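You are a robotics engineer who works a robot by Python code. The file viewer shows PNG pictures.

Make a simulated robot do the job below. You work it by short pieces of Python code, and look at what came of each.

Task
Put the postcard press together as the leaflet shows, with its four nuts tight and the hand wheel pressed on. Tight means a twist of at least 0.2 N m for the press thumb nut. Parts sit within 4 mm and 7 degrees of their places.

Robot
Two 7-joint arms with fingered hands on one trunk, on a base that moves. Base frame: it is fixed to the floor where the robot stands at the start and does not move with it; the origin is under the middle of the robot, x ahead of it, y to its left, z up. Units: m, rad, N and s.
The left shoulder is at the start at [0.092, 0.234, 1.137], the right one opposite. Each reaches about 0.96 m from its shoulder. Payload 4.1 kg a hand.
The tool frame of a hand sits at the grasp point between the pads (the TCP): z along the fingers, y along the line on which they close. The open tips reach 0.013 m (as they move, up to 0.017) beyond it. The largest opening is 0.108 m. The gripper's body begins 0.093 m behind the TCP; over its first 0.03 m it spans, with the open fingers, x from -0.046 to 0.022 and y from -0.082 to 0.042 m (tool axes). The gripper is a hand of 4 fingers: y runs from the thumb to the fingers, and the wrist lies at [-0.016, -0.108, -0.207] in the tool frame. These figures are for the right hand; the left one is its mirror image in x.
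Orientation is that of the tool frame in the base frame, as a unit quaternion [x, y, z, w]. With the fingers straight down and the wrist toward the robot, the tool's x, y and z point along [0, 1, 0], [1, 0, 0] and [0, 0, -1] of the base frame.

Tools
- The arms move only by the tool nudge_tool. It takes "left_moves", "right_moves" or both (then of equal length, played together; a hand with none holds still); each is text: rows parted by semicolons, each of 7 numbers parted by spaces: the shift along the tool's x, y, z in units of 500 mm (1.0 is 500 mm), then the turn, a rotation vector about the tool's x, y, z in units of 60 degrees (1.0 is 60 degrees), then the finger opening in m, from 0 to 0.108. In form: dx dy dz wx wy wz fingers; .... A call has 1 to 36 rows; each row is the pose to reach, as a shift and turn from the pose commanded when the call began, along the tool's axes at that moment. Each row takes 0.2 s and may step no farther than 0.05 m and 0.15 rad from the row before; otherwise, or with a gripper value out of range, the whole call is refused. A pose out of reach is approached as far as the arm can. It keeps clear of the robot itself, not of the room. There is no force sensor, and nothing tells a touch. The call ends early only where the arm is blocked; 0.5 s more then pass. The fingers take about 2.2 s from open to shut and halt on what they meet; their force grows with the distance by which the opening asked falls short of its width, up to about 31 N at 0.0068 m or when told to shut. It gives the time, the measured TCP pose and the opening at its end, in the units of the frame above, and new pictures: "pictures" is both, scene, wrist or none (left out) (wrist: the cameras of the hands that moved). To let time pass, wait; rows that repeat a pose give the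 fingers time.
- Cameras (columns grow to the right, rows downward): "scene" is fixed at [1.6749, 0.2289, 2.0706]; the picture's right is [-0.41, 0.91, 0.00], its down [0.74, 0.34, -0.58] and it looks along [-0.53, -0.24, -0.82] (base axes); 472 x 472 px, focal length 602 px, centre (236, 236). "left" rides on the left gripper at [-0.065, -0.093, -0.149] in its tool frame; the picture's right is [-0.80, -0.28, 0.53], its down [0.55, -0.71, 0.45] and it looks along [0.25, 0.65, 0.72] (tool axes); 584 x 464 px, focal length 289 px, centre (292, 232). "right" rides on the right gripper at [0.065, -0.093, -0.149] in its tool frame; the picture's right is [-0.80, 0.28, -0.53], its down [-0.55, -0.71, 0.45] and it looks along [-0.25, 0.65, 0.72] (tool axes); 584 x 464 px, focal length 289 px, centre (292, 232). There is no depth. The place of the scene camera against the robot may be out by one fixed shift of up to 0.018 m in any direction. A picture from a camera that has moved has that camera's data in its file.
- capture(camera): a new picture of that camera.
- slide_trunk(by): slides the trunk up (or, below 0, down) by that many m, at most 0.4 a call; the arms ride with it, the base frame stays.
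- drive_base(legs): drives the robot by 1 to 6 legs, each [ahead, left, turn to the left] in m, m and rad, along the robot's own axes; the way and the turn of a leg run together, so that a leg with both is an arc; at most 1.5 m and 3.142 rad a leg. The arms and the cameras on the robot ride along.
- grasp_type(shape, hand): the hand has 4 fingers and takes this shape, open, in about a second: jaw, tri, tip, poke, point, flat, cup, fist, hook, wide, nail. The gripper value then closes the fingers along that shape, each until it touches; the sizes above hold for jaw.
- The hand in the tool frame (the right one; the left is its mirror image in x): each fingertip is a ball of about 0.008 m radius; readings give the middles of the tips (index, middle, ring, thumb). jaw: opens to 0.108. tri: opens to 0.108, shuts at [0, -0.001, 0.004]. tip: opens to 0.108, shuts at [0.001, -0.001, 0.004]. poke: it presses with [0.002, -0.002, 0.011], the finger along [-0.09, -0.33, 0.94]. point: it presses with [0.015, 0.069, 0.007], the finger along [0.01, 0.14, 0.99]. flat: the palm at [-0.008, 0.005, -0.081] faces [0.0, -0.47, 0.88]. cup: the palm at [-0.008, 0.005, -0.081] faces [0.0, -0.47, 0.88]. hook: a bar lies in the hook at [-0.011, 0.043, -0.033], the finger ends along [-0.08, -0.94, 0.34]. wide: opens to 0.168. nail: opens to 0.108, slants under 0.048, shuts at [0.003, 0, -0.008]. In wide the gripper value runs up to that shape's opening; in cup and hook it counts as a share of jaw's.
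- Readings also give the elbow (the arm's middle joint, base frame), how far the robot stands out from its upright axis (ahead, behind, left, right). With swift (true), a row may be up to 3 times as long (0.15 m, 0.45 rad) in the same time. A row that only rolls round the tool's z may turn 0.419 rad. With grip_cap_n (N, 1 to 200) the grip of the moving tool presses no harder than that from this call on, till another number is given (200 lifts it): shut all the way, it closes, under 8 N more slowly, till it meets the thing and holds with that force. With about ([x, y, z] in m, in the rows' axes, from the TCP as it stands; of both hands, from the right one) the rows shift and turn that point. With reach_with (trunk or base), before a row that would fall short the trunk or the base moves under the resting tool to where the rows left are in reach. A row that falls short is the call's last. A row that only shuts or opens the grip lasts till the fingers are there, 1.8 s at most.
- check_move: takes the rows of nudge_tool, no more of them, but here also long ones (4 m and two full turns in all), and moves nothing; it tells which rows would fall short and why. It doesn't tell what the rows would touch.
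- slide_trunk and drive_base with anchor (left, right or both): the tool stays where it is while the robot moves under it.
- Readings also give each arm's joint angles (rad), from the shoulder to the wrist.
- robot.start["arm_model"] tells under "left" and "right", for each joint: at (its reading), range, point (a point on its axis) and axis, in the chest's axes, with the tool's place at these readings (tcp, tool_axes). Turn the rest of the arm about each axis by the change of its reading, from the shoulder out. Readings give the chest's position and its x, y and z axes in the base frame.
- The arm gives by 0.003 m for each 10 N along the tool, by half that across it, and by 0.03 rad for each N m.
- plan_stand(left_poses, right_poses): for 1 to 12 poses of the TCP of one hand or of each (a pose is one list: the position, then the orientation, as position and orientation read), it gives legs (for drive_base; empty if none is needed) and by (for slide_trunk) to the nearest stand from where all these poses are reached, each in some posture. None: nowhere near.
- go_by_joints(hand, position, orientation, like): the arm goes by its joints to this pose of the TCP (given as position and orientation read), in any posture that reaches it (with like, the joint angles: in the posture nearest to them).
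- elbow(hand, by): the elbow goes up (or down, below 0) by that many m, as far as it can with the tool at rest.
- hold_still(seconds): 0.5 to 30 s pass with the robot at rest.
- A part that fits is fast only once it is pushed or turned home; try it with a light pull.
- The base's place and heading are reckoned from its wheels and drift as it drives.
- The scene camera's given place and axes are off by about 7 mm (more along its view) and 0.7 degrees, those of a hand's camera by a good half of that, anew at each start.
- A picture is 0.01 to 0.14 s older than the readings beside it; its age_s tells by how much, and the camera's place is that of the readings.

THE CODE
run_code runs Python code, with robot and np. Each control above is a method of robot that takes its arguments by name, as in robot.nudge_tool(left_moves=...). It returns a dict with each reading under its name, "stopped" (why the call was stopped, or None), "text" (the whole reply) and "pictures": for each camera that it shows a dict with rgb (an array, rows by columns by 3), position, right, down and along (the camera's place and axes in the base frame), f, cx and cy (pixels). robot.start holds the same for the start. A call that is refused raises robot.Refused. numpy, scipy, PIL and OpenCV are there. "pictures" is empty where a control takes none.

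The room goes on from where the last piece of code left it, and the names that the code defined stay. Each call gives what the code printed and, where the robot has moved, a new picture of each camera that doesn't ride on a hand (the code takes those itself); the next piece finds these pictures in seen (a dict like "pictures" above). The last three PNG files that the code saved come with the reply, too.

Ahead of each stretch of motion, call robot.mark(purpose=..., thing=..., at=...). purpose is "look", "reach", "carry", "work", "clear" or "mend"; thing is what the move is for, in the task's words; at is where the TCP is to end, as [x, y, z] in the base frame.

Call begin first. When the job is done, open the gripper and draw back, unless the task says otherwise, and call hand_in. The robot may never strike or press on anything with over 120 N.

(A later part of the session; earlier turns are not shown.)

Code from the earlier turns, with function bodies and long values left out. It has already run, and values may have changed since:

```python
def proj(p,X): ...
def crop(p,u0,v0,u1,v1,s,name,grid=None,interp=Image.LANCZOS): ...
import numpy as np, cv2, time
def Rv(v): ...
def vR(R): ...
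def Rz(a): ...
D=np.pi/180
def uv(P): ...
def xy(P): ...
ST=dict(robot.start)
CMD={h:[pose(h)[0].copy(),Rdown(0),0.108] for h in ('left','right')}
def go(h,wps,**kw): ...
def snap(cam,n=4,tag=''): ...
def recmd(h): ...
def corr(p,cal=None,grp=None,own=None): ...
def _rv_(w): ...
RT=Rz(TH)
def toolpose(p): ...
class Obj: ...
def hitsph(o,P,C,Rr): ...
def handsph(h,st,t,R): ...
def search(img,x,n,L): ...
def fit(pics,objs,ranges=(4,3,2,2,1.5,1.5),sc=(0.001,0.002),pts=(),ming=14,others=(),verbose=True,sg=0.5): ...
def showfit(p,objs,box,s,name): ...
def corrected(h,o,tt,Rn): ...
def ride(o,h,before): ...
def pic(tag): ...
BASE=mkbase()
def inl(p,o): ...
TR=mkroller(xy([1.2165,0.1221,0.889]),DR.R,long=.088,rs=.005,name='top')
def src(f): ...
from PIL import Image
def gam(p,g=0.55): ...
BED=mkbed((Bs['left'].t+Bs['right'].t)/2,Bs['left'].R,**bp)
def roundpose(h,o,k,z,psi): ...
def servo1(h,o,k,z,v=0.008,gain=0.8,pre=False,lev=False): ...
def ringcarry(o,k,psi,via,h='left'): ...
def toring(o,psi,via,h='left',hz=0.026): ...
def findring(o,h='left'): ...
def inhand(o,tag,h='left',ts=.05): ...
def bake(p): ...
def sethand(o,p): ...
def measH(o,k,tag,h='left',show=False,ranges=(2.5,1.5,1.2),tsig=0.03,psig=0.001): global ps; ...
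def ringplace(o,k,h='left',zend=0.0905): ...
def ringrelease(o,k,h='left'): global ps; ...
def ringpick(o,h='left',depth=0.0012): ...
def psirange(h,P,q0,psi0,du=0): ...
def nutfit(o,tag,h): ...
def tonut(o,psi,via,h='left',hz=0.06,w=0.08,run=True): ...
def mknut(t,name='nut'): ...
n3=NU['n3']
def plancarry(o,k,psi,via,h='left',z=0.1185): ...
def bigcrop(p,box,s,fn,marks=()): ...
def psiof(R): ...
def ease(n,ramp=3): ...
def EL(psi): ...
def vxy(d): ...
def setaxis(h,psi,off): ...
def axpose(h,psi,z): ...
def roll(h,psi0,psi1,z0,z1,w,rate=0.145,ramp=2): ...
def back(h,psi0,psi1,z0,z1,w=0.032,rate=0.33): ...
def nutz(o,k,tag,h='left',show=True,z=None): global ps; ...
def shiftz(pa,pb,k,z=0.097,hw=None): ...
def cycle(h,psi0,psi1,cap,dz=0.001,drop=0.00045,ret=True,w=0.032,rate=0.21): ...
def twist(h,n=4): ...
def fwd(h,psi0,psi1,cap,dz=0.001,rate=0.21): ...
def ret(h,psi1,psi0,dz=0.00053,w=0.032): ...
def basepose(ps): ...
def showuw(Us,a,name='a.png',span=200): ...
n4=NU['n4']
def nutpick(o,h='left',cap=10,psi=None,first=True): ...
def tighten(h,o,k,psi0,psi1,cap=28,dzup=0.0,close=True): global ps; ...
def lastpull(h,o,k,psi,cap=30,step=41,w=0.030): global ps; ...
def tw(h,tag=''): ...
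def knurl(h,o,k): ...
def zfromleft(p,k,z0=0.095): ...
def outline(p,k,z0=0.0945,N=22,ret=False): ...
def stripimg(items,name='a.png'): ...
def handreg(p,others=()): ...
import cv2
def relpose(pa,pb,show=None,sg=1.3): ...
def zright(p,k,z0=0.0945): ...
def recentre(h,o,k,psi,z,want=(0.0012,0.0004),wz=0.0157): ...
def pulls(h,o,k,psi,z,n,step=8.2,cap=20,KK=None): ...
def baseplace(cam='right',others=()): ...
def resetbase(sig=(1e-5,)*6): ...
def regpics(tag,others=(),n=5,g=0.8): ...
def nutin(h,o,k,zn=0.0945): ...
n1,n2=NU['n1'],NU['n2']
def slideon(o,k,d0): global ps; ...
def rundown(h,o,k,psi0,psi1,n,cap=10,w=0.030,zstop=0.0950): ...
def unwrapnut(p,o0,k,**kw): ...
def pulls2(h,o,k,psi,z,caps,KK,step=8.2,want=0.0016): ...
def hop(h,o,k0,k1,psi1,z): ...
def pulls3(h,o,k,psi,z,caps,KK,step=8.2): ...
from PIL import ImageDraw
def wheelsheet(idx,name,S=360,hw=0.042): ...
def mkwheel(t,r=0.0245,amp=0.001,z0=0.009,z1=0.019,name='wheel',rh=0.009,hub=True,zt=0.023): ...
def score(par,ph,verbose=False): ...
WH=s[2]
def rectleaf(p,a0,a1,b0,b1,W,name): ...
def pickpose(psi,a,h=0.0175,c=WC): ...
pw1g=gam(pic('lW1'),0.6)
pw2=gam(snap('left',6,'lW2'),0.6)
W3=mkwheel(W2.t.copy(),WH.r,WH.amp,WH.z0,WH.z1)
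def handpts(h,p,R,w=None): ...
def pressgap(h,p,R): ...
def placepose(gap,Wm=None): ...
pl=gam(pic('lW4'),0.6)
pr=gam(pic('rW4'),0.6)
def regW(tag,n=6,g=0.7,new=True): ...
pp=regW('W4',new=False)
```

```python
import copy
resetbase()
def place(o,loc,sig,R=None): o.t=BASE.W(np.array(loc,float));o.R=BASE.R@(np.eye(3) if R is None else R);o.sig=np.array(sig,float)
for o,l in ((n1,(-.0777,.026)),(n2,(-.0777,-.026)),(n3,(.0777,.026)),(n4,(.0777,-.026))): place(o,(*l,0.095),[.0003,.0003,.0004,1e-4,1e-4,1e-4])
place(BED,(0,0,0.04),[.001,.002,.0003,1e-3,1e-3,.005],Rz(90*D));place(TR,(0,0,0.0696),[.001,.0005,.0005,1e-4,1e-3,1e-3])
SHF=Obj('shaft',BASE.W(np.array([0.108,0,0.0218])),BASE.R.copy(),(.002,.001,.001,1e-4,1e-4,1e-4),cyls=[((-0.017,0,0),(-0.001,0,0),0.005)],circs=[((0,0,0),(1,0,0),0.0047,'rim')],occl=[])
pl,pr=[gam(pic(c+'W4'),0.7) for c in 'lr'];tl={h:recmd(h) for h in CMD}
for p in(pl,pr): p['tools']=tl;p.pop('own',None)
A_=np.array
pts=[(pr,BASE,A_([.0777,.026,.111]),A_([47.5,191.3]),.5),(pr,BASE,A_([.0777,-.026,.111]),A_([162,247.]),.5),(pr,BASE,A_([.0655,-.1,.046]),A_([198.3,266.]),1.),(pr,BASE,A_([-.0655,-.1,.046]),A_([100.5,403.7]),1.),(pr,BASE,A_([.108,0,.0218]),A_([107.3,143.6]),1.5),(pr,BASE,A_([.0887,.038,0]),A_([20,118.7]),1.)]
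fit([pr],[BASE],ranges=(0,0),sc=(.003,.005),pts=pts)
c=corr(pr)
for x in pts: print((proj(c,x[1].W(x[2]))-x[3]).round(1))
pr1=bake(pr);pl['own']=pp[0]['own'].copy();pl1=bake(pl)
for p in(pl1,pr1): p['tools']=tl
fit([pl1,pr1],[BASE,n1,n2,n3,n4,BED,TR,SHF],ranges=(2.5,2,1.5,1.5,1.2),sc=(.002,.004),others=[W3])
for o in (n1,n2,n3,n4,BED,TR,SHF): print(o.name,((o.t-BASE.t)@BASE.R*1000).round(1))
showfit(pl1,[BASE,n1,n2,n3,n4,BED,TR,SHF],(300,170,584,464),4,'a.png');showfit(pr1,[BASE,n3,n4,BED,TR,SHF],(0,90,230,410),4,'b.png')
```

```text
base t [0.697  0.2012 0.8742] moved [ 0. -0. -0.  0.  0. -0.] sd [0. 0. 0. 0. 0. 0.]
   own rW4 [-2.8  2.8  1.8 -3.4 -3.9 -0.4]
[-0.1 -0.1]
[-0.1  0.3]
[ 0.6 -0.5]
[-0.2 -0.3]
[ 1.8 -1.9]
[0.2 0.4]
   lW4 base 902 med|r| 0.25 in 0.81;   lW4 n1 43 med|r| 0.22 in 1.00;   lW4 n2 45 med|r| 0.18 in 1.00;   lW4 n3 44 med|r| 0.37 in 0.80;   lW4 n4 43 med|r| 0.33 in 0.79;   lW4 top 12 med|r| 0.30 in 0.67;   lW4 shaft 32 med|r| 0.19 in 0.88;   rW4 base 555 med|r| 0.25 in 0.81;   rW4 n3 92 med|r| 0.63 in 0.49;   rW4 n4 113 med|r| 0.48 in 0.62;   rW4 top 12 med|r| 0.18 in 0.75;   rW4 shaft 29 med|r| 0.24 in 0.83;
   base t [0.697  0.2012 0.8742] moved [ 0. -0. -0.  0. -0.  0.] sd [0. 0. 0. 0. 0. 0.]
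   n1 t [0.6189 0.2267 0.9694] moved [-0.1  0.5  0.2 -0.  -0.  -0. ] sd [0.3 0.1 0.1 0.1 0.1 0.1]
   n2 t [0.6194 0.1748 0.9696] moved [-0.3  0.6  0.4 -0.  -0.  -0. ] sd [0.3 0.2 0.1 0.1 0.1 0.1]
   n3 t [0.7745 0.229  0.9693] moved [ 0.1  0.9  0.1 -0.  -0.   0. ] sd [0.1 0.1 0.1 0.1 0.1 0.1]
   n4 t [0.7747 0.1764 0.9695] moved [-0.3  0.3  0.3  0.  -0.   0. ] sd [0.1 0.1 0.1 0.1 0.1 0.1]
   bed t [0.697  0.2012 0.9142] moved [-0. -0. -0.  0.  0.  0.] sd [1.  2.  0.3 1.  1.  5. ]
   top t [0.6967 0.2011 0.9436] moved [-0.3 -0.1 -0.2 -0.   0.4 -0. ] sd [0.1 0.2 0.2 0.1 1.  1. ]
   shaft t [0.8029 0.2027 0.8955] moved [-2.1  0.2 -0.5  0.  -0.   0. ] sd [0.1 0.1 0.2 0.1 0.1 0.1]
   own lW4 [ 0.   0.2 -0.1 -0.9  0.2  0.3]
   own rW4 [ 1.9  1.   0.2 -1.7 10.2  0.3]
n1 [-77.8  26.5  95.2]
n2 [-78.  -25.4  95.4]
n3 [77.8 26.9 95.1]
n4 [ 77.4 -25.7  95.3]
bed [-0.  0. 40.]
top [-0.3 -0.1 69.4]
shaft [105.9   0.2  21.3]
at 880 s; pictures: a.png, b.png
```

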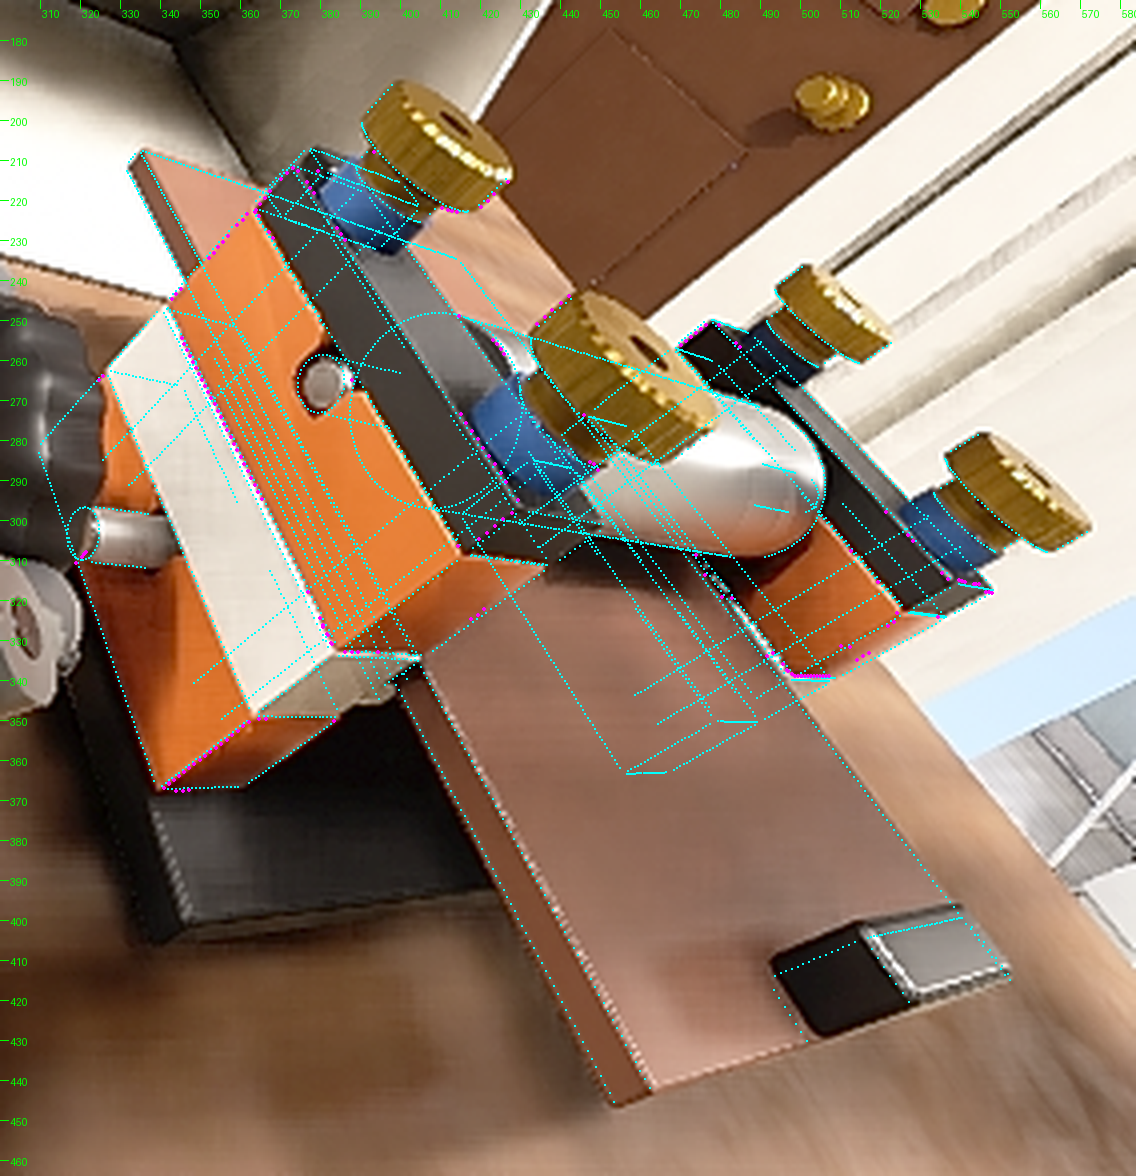

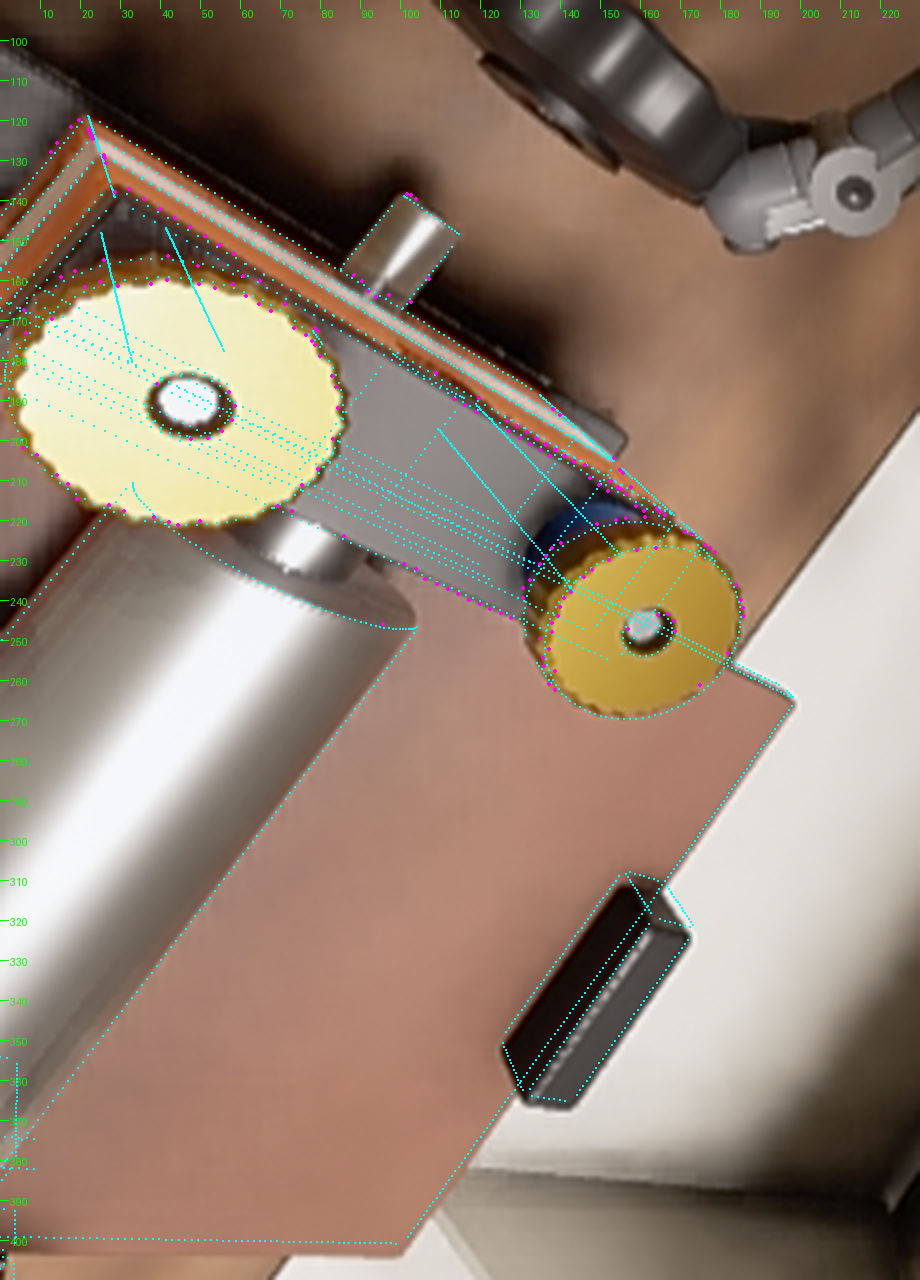

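```python
OCC0=list(BASE.occl)
BASE.occl=[o for i,o in enumerate(OCC0) if i not in(7,8,9,12,13,14)]
print(BED.occl,TR.occl,BED.skip)
def setpress():
    resetbase()
    for o,l in ((n1,(-.0777,.026)),(n2,(-.0777,-.026)),(n3,(.0777,.026)),(n4,(.0777,-.026))): place(o,(*l,0.095),[.0003,.0003,.0004,1e-4,1e-4,1e-4])
    place(BED,(0,0,0.04),[.001,.002,.0003,1e-3,1e-3,.005],Rz(90*D));place(TR,(0,0,0.0696),[.001,.0005,.0005,1e-4,1e-3,1e-3]);place(SHF,(.106,0,.0215),(.002,.001,.001,1e-4,1e-4,1e-4))
setpress()
for p in(pl1,pr1): p.pop('own',None)
PO=[BASE,n1,n2,n3,n4,BED,TR,SHF]
fit([pl1,pr1],PO,ranges=(3,2.5,2,1.5,1.5,1.2),sc=(.002,.004),others=[W3])
for o in PO[1:]: print(o.name,((o.t-BASE.t)@BASE.R*1000).round(1))
showfit(pr1,[BASE,n3,n4,BED,TR,SHF],(0,90,230,410),4,'b.png')
pl2,pr2=bake(pl1),bake(pr1)
tl2={'left':toolpose(pl2),'right':toolpose(pr2)}
for p in(pl2,pr2): p['tools']=tl2
print('tool offsets',[(uv(tl2[h][0]-tl[h][0])*1000).round(1) for h in tl2],[(uv(vR(tl2[h][1]@tl[h][1].T))*1000).round(1) for h in tl2])
W3.t=tl2['left'][0]+tl2['left'][1]@W3.tool[0];W3.R=tl2['left'][1]@W3.tool[1]
showfit(pr2,[W3,SHF],(70,50,210,190),8,'a.png')
```

```text
[((-0.1, -0.0655, 0), (0.1, 0.0655, 0.006)), ((0.09000000000000001, -0.0197, 0.006), (0.1, 0.0197, 0.023)), ((-0.1, -0.0197, 0.006), (-0.09000000000000001, 0.0197, 0.023))] [((-0.057, -0.01224, -0.01224), (0.057, 0.01224, 0.01224))] None
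   lW4 base 880 med|r| 0.25 in 0.79;   lW4 n1 44 med|r| 0.23 in 1.00;   lW4 n2 45 med|r| 0.17 in 1.00;   lW4 n3 44 med|r| 0.36 in 0.80;   lW4 n4 45 med|r| 0.25 in 0.78;   lW4 bed 278 med|r| 0.22 in 0.78;   lW4 top 102 med|r| 0.18 in 0.89;   lW4 shaft 32 med|r| 0.19 in 0.88;   rW4 base 551 med|r| 0.28 in 0.81;   rW4 n3 91 med|r| 0.61 in 0.48;   rW4 n4 112 med|r| 0.51 in 0.56;   rW4 bed 237 med|r| 0.29 in 0.66;   rW4 top 90 med|r| 0.10 in 0.91;   rW4 shaft 29 med|r| 0.23 in 0.83;
   base t [0.697  0.2012 0.8742] moved [ 0. -0. -0.  0. -0. -0.] sd [0. 0. 0. 0. 0. 0.]
   n1 t [0.6189 0.2268 0.9694] moved [-0.1  0.5  0.2 -0.  -0.  -0. ] sd [0.3 0.1 0.1 0.1 0.1 0.1]
   n2 t [0.6193 0.1749 0.9695] moved [-0.3  0.7  0.3 -0.  -0.  -0. ] sd [0.3 0.2 0.1 0.1 0.1 0.1]
   n3 t [0.7744 0.229  0.9693] moved [ 0.1  0.8  0.1 -0.  -0.   0. ] sd [0.1 0.1 0.1 0.1 0.1 0.1]
   n4 t [0.7748 0.1766 0.9696] moved [-0.2  0.5  0.4  0.  -0.  -0. ] sd [0.1 0.1 0.1 0.1 0.1 0.1]
   bed t [0.6962 0.2004 0.9144] moved [-0.8 -0.8  0.2 -0.9  6.3 -5.4] sd [0.1 0.1 0.1 0.7 0.6 1.1]
   top t [0.6966 0.2013 0.9436] moved [-0.4  0.1 -0.2 -0.   1.7  2.9] sd [0.1 0.1 0.1 0.1 0.8 0.7]
   shaft t [0.8029 0.2027 0.8955] moved [-0.1  0.2 -0.2  0.  -0.   0. ] sd [0.1 0.1 0.2 0.1 0.1 0.1]
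   own lW4 [-0.  -0.1  0.3  0.7 -0.8 -0.5]
   own rW4 [ 1.1  1.2 -0.4 -2.6  6.9  2.1]
n1 [-77.8  26.5  95.2]
n2 [-78.  -25.3  95.3]
n3 [77.8 26.8 95.1]
n4 [ 77.5 -25.5  95.4]
bed [-0.8 -0.8 40.2]
top [-0.4  0.1 69.4]
shaft [105.9   0.2  21.3]
tool offsets [array([-1.3,  2.6, -1.2]), array([-2.6,  2.7,  2.4])] [array([-5.6, -2.8, -1.4]), array([-6.5,  1.5,  1.7])]
at 880 s; pictures: b.png, a.png
```

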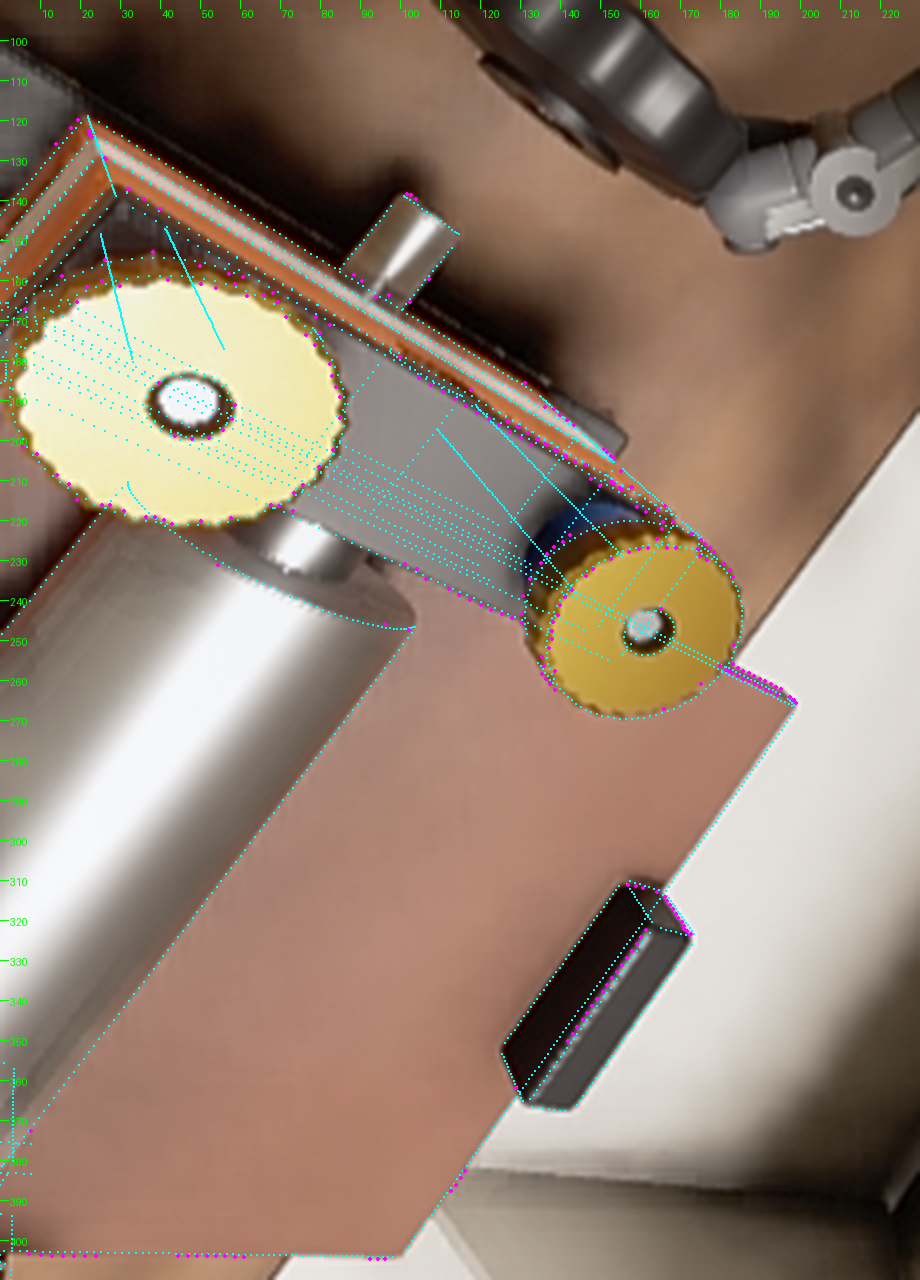

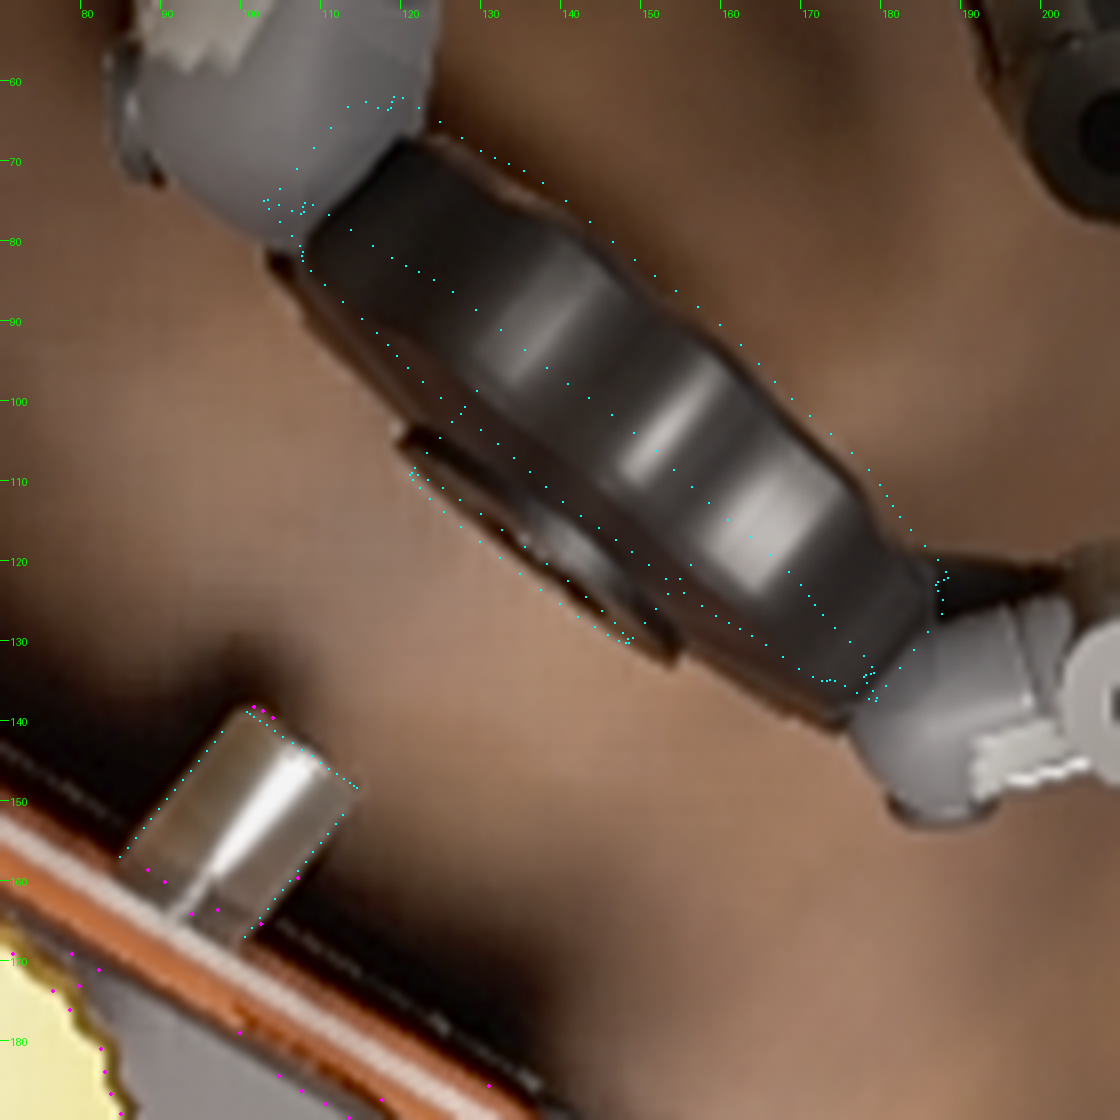

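```python
prr=snap('right',16,'rW4b');pll=snap('left',16,'lW4b')
def enh(p,box,s,name,lo=10,hi=130,g=0.6):
    a=np.clip((p['rgb'].astype(float)-lo)/(hi-lo),0,1)**g*255
    return crop(a.astype(np.uint8),*box,s,name,grid=5)
enh(prr,(95,58,195,148),12,'a.png',5,140);enh(pll,(260,235,335,320),12,'b.png',5,120)
print(np.abs(np.array(prr['position'])-pic('rW4')['position']).max(),np.abs(np.array(pll['position'])-pic('lW4')['position']).max())
```

```text
0.0 0.0
at 880 s; pictures: a.png, b.png
```

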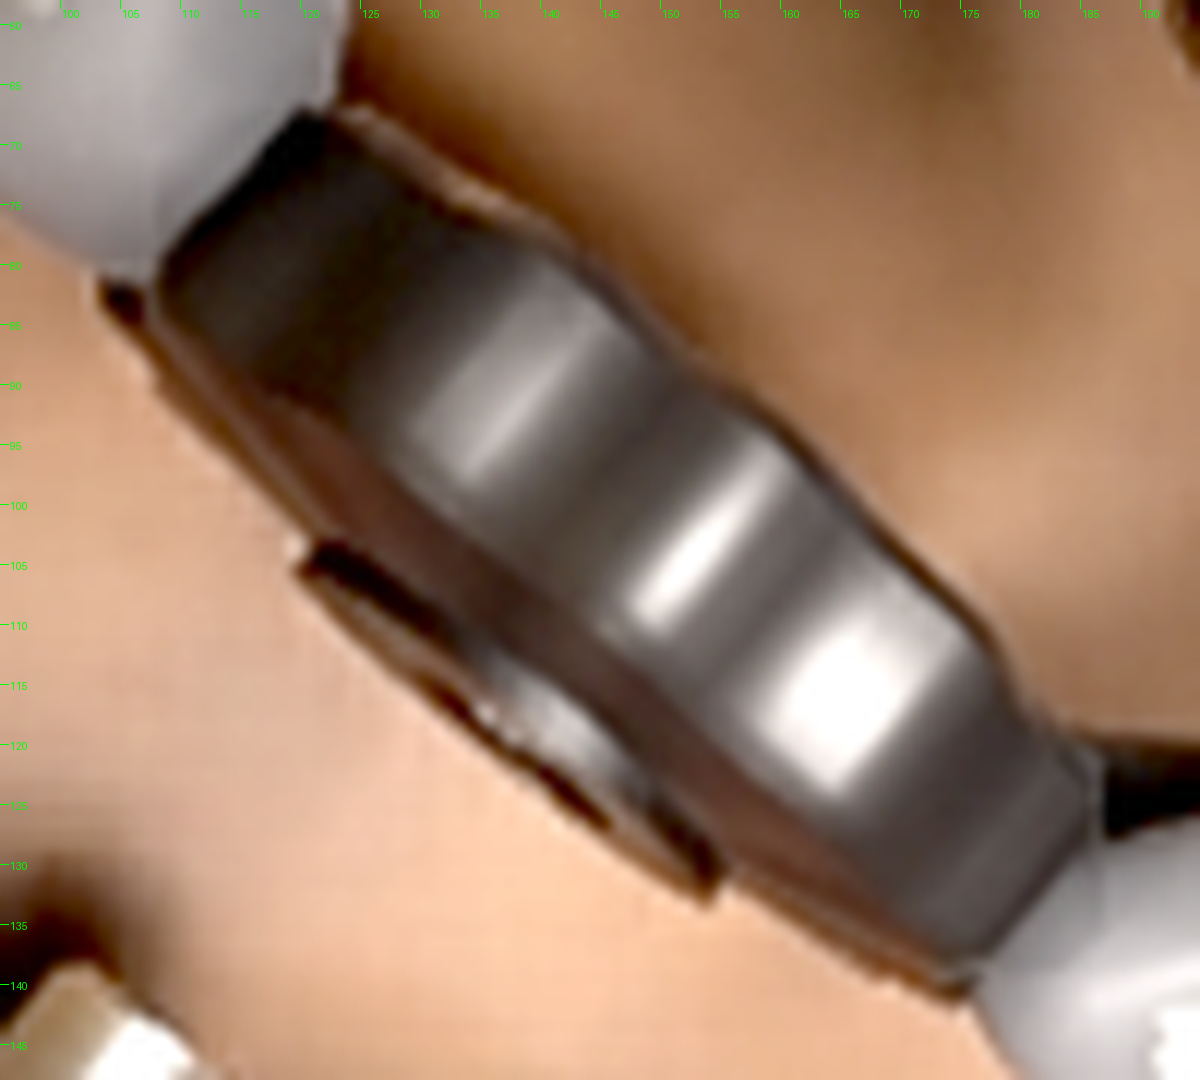

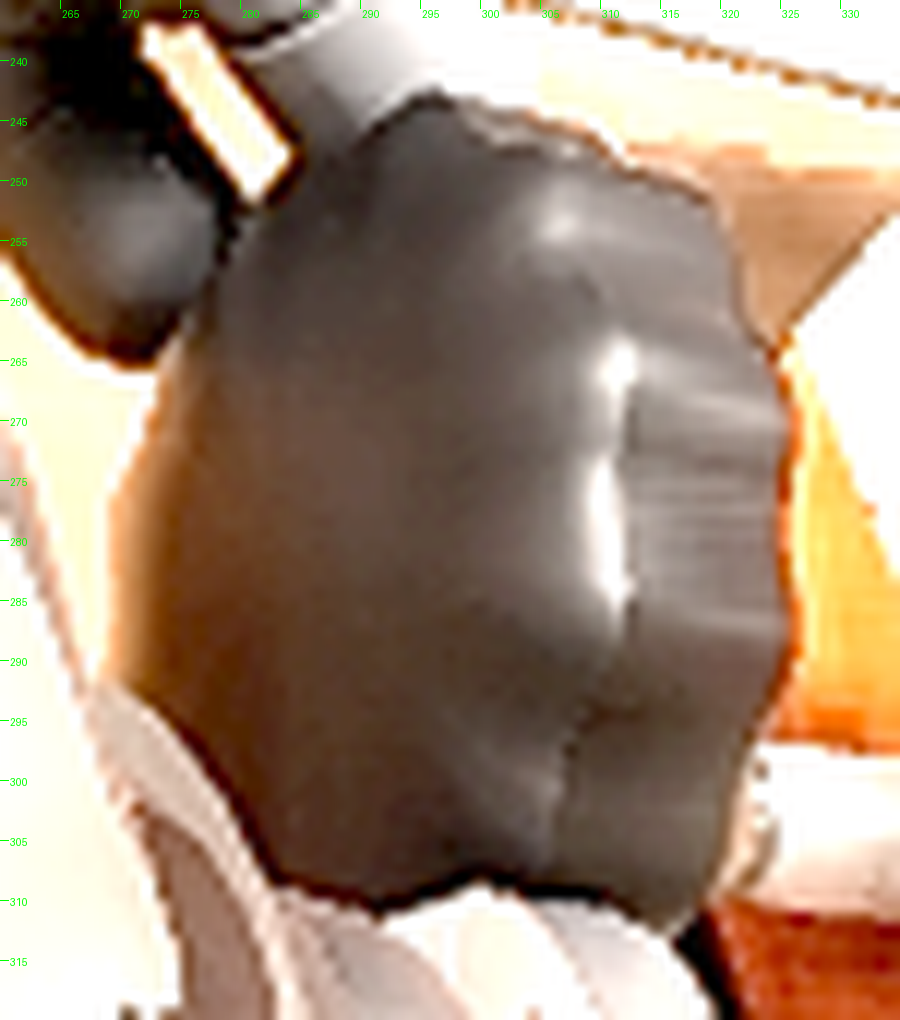

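```python
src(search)
def wheel_pts(sh,c):
    """edge samples of the wheel seen from c (wheel frame): list of (kind,theta)"""
    r,amp,z0,z1,rh,zh=sh;th=np.arange(0,2*np.pi,2*np.pi/144);n=np.c_[np.cos(th),np.sin(th)]
    face=(n*(c[:2]-n*r)).sum(1)/np.linalg.norm(c)
    S=[]
    if c[2]>z1: S+=[('z1',t) for t,f in zip(th,face)]+[('z0',t) for t,f in zip(th,face) if f>0.12]
    else:
        S+=[('z1',t) for t,f in zip(th,face) if f>0.25]
        S+=[('z0',t) for t,f in zip(th,face) if f>0.25 or (c[2]<z0-.008 and f<-0.1 and abs(np.sin(t-np.arctan2(c[1],c[0])))*r>rh+.003)]
        if c[2]<-0.008: S+=[('hub',t) for t,f in zip(th[::3],face[::3]) if f<0.0]
        else: S+=[('hub',t) for t,f in zip(th[::3],face[::3]) if f>0.0]
        a=np.arctan2(c[1],c[0]);d=np.arccos(rh/np.hypot(*c[:2]))
        S+=[('hs%d'%k,a+s*d) for s in(-1,1) for k in(1,2,3)]*3
    return S
def wheel_xyz(sh,S,e=0):
    r,amp,z0,z1,rh,zh=sh;P=[]
    for k,t in S:
        if k[:2]=='hs': P.append([rh*np.cos(t),rh*np.sin(t),zh*int(k[2])/4+e*.02]);continue
        t=t+e;rr=rh if k=='hub' else r+amp*np.cos(12*t);P.append([rr*np.cos(t),rr*np.sin(t),{'z0':z0,'z1':z1,'hub':0}[k]])
    return np.array(P)
def fitwheel(pics,o,sh,shsig,ranges=(3,2.5,2,1.5,1.5,1.2),sig=(.003,.003,.003,.06,.06,.1),mask=None,show=True):
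    t0,R0=o.t.copy(),o.R.copy();sh0=np.array(sh);x=np.zeros(12);sg=np.r_[sig,shsig];cs=[corr(p) for p in pics]
    un=lambda x:(t0+RT@x[:3],_rv_(RT@x[3:6])@R0,sh0+x[6:])
    for L in ranges:
        t,R,s=un(x);M=[]
        for p,c in zip(pics,cs):
            S=wheel_pts(s,(c['position']-t)@R);a=proj(c,wheel_xyz(s,S)@R.T+t);b=proj(c,wheel_xyz(s,S,.01)@R.T+t)-a;ln=np.linalg.norm(b,axis=1);n=np.c_[-b[:,1],b[:,0]]/ln[:,None]
            d,g=search(p['rgb'].astype(np.float32),a,n,L);k=(g>7)&(ln>0.06)
            if mask: k&=mask(p,a,wheel_xyz(s,S)@R.T+t)
            M.append(([q for q,kk in zip(S,k) if kk],n[k],a[k]+d[k,None]*n[k],np.minimum(1,g[k]/30)**.5/.5))
        def res(x):
            t,R,s=un(x);return np.concatenate([((proj(c,wheel_xyz(s,S)@R.T+t)-e)*n).sum(1)*w for c,(S,n,e,w) in zip(cs,M)])
        for it in range(3):
            r=res(x);J=np.stack([(res(x+1e-6*e)-r)/1e-6 for e in np.eye(12)],1);w=1/np.sqrt(1+(r/max(1,L*.7))**2)
            A=np.vstack([J*w[:,None],np.diag(1/sg)]);x=x+np.linalg.lstsq(A,np.r_[-r*w,-x/sg],rcond=None)[0]
    o.t,o.R,s=un(x);sd=np.sqrt(np.diag(np.linalg.inv(A.T@A)))
    print('wheel-shaft mm',((o.t-SHF.t)@BASE.R*1000).round(2),'axis deg (v,z)',(o.R[:,2]@BASE.R/D)[1:].round(2),'shape',(s*1000).round(2),'sd',(sd*1000).round(2))
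    ims=[]
    for p,c,(S,n,e,w) in zip(pics,cs,M):
        a=proj(c,wheel_xyz(s,S)@o.R.T+o.t);rr=((a-e)*n).sum(1);print('  ',p['tag'],len(rr),'med %.2f in %.2f'%(np.median(abs(rr)),(abs(rr)<.6).mean()))
        if show:
            m=proj(c,o.W(A_([0,0,.01]))).astype(int);box=(m[0]-55,m[1]-55,m[0]+55,m[1]+55);im=enh(p,box,8,'x.png',15,230,0.8);d=ImageDraw.Draw(im)
            Sa=wheel_pts(s,(c['position']-o.t)@o.R);Pa=np.vstack([wheel_xyz(s,Sa)@o.R.T+o.t,SHF.W(SHF.samples(c['position'],.001)[0])])
            for q in (proj(c,Pa)-box[:2])*8: d.ellipse([q[0]-1,q[1]-1,q[0]+1,q[1]+1],fill=(0,255,255))
            for q,r_ in zip((e-box[:2])*8,rr): d.ellipse([q[0]-1.3,q[1]-1.3,q[0]+1.3,q[1]+1.3],fill=(255,0,255) if abs(r_)>.6 else (255,255,0))
            ims.append(np.array(im))
    if show: Image.fromarray(np.hstack(ims)).save('a.png')
    return s
from matplotlib.path import Path
```

```text
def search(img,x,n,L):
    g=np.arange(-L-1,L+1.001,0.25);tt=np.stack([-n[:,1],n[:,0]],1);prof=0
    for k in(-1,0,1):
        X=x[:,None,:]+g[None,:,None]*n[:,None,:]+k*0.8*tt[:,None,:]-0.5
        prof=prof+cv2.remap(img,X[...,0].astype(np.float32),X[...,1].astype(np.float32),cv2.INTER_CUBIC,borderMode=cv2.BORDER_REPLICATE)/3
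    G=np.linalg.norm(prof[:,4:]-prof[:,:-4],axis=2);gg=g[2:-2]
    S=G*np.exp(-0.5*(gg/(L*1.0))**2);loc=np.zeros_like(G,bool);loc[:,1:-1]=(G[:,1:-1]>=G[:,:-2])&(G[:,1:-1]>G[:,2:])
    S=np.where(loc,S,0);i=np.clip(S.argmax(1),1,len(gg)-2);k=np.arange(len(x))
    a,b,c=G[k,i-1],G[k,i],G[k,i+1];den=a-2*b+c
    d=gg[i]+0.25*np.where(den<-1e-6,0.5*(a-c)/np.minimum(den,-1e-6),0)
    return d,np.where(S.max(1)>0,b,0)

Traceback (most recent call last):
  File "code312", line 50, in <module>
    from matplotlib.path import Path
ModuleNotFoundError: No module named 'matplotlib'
at 880 s; pictures: none, as the robot has not moved
```

```python
def inpoly(poly,a): P=np.array(poly,np.float32);return np.array([cv2.pointPolygonTest(P,(float(x),float(y)),False)>=0 for x,y in a])
THUMB=[(255,280),(266,289),(275,293),(283,306),(299,305.5),(311,307),(322,315),(330,350),(255,350)]
def maskW(p,a,X):
    if p['cam']=='left': return ~inpoly(THUMB,a)
    t,R=p['tools']['left'];T=np.array(p['st']['left_fingertips']);c=corr(p)['position']
    return ~hitsph(c,X,t+T[[0,3]]@R.T,np.array([.0088,.0095]))
pl3=dict(pl2);pl3['rgb']=gam(pll,0.6)['rgb'];pr3=dict(pr2);pr3['rgb']=gam(prr,0.6)['rgb']
W4=mkwheel(W3.t.copy());W4.R=W3.R.copy()
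# slide along the left camera's ray to meet the right view; hub face 1 mm nearer
cl=corr(pl3)['position'];d=W4.t-cl;W4.t=W4.t+d/np.linalg.norm(d)*0.0035+W4.R[:,2]*0.003
SHP=fitwheel([pl3,pr3],W4,(0.0248,0.0009,0.006,0.016,0.0115,0.002),(.0006,.0002,.002,.002,.001,1e-5),mask=maskW)
```

```text
wheel-shaft mm [23.15 -0.12 17.15] axis deg (v,z) [-1.23 -0.75] shape [25.56  0.63  4.74 15.46 11.69  2.  ] sd [0.08 0.05 0.11 8.69 2.08 2.06 0.09 0.06 0.1  0.11 0.06 0.01]
   lW4 129 med 0.34 in 0.78
   rW4 152 med 0.21 in 0.88
at 880 s; pictures: x.png, a.png
```

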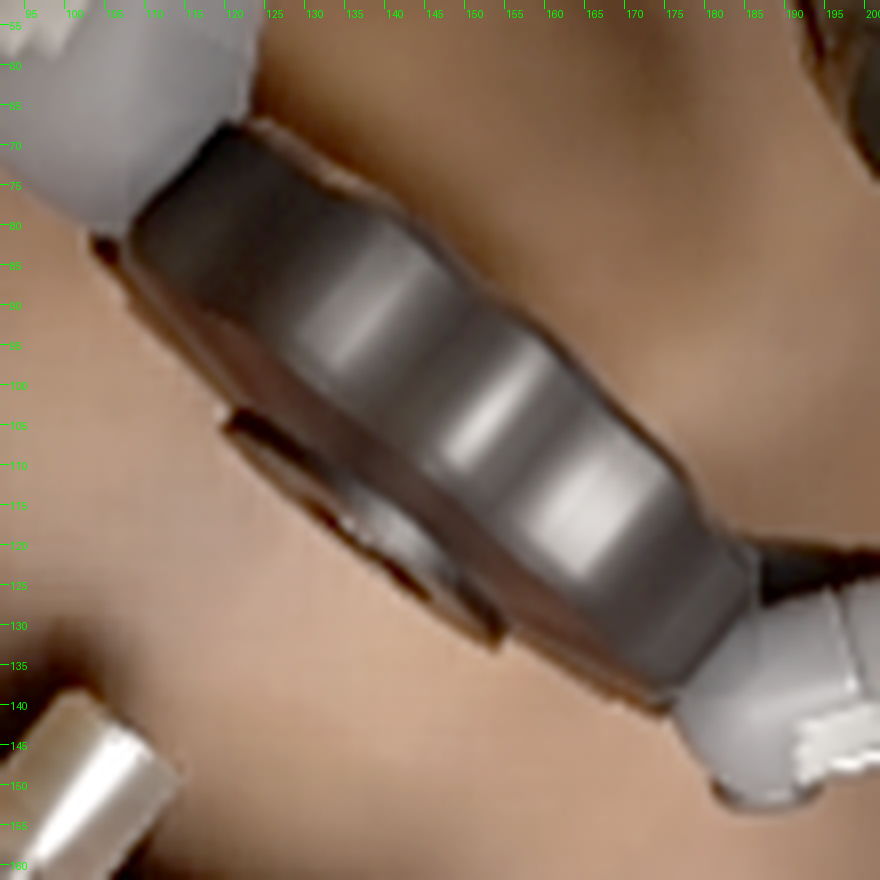

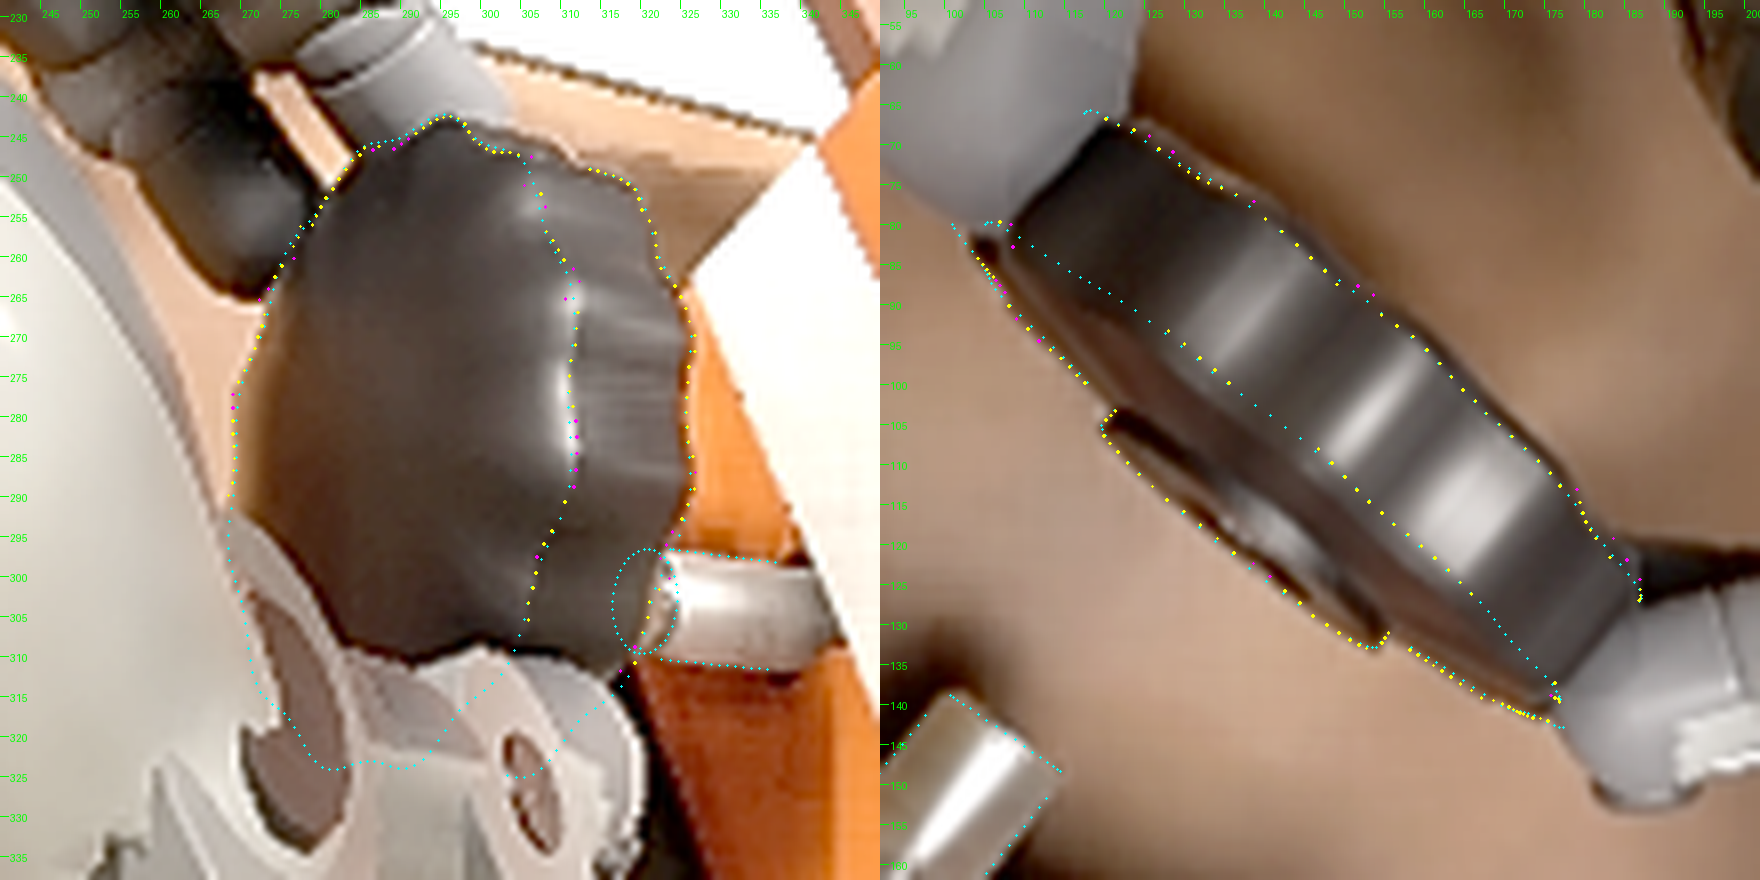

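```python
for p in (pw1g,pw2):
    o=mkwheel(xy([1.151,-0.044,0.8675]));o.R=WH.R.copy();pq=dict(p);pq.pop('own',None)
    def mk(p_,a,X):
        C,Rr=handsph('left',p_['st'],*toolpose(p_));return ~hitsph(corr(p_)['position'],X,C,Rr)
    fitwheel([pq],o,SHP,[1e-5]*6,sig=(.004,.004,.004,1e-4,1e-4,.1),mask=mk,show=False,ranges=(4,3,2,1.5,1.2));print(uv(o.t))
sethand(W4,pl2);print(W4.tool[0],W4.tool[1][:,2],W3.tool[0],W3.tool[1][:,2])
t,R=tl2['left']
for i in (0,1,3):
    X=(t+R@np.array(ST['left_fingertips'][i])-W4.t)@W4.R*1000;print(i,X.round(1),np.hypot(*X[:2]).round(1))
```

```text
wheel-shaft mm [ 344.29 -254.55  -29.99] axis deg (v,z) [-0.  57.3] shape [25.56  0.64  4.74 15.46 11.69  2.  ] sd [0.15 0.29 0.27 0.1  0.1  8.08 0.01 0.01 0.01 0.01 0.01 0.01]
   lW1 178 med 0.23 in 0.92
[ 1.1503 -0.0476  0.8655]
wheel-shaft mm [ 344.09 -251.02  -27.21] axis deg (v,z) [ 0.  57.3] shape [25.56  0.63  4.74 15.46 11.69  2.  ] sd [0.2  0.29 0.24 0.1  0.1  9.27 0.01 0.01 0.01 0.01 0.01 0.01]
   lW2 152 med 0.32 in 0.76
[ 1.15   -0.0441  0.8683]
[-0.003   0.0013  0.0154] [ 0.422   0.0815 -0.9029] [-0.0056 -0.0001  0.0156] [ 0.4127  0.0583 -0.909 ]
0 [-25.1  18.5  10. ] 31.1
1 [-30.2   1.7  18.3] 30.3
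3 [28.2 -7.3 11. ] 29.1
at 880 s; pictures: none, as the robot has not moved
```

```python
def alignR(o):
    a=o.R[:,2];b=BASE.R[:,0];c=np.cross(a,b);return Rv(c)@o.R
SH0=((SHF.t-BASE.t)@BASE.R).copy();print(SH0)
tt=SHF.t+BASE.R@[0.006,0,0.0004]
p,R=corrected('left',W4,tt,alignR(W4))
print('table gap',pressgap('left',p,R))
b=recmd('left')
go('left',[dict(p=p+BASE.R@[0.004,0,0.0],R=R,v=0.008,om=0.03,r=0.003),dict(p=p,v=0.005)])
ride(W4,'left',b);print(uv(ST['left_elbow']),ST['left_fingertips'])
OWN={'left':None,'right':None}
def look(tag,prev,n=10,shsig=None,show=True,sig=(.002,.002,.002,.03,.03,.05)):
    """both cameras registered to the press, starting from the last registration; then the wheel"""
    snap('left',n,'l'+tag);snap('right',n,'r'+tag);tl={h:recmd(h) for h in CMD};P=[]
    for c,h in zip('lr',('left','right')):
        p=gam(pic(c+tag),0.7);p['tools']=tl;p['own']=prev[h].copy();p=bake(p);P.append(p)
    setpress();place(SHF,SH0,(.0005,.0003,.0003,1e-4,1e-4,1e-4))
    fit(P,PO,ranges=(4,3,2,1.5,1.5,1.2),sc=(.002,.004),others=[W4],verbose=False)
    print('press fit',[(p['tag'],inl(p,BASE),inl(p,SHF),(p['own']*1000).round(1).tolist()) for p in P],'shaft',((SHF.t-BASE.t)@BASE.R*1000).round(1))
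    own={h:prev[h]+p['own'] for h,p in zip(('left','right'),P)}
    P=[bake(p) for p in P];t2={h:toolpose(p) for h,p in zip(('left','right'),P)}
    for p,c in zip(P,'lr'): p['tools']=t2;p['rgb']=gam(pic(c+tag),0.6)['rgb']
    W4.t=t2['left'][0]+t2['left'][1]@W4.tool[0];W4.R=t2['left'][1]@W4.tool[1];print('by hand:',((W4.t-SHF.t)@BASE.R*1000).round(2),(W4.R[:,2]@BASE.R/D)[1:].round(2))
    fitwheel(P,W4,SHP,shsig or [1e-4]*6,mask=maskW,show=show,sig=sig,ranges=(2.5,2,1.5,1.5,1.2))
    return P,own
def ownof(raw,baked):
    Ma=np.stack([raw[k] for k in('right','down','along')],1);Mb=np.stack([baked[k] for k in('right','down','along')],1);U,_,Vt=np.linalg.svd(Mb@np.linalg.inv(Ma))
    return np.r_[np.array(baked['position'])-raw['position'],vR(U@Vt)]
OWN={'left':ownof(pic('lW4'),pl2),'right':ownof(pic('rW4'),pr2)};print(OWN)
P5,OWN5=look('W5',OWN)
```

```text
[0.1059 0.0002 0.0213]
table gap (np.float64(0.024707050724880282), np.float64(0.013948943647079659))
left t=881.2 p [ 0.8523 -0.0059  0.8997] uv [0.8278 0.2032 0.8997] err mm [-0.7 -0.9 -1.2] rot mrad [ 8.3  1.2 -2. ] w 0.0429 q [0.173, 0.473, -0.726, 2.009, 0.316, -0.578, 1.478]
[1.2097 0.5855 0.9137] [[-0.0097, 0.0312, 0.0038], [0.0097, 0.0323, 0.0038], [0.0274, -0.0057, -0.0702], [0.0022, -0.0268, 0.003]]
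{'left': array([-0.0007,  0.0034, -0.0015, -0.0061, -0.0013, -0.0014]), 'right': array([-0.0017,  0.0039,  0.0014, -0.006 ,  0.003 ,  0.0017])}
press fit [('lW5', (870, np.float64(0.803448275862069)), (12, np.float64(0.9166666666666666)), [-1.2, -0.9, 1.4, 1.5, 1.1, 0.1]), ('rW5', (553, np.float64(0.8083182640144665)), (29, np.float64(0.8620689655172413)), [0.2, 0.3, 0.6, -1.2, 1.0, 0.2])] shaft [105.9   0.1  21.1]
by hand: [7.49 1.25 1.62] [-0.15 -0.09]
wheel-shaft mm [7.25 0.91 1.5 ] axis deg (v,z) [-0.03 -0.92] shape [25.58  0.57  4.55 15.43 11.73  2.  ] sd [ 0.06  0.06  0.11 10.68  2.14  2.23  0.08  0.06  0.07  0.07  0.06  0.1 ]
   lW5 129 med 0.39 in 0.68
   rW5 150 med 0.28 in 0.69
at 881 s; pictures: scene, x.png, a.png
```

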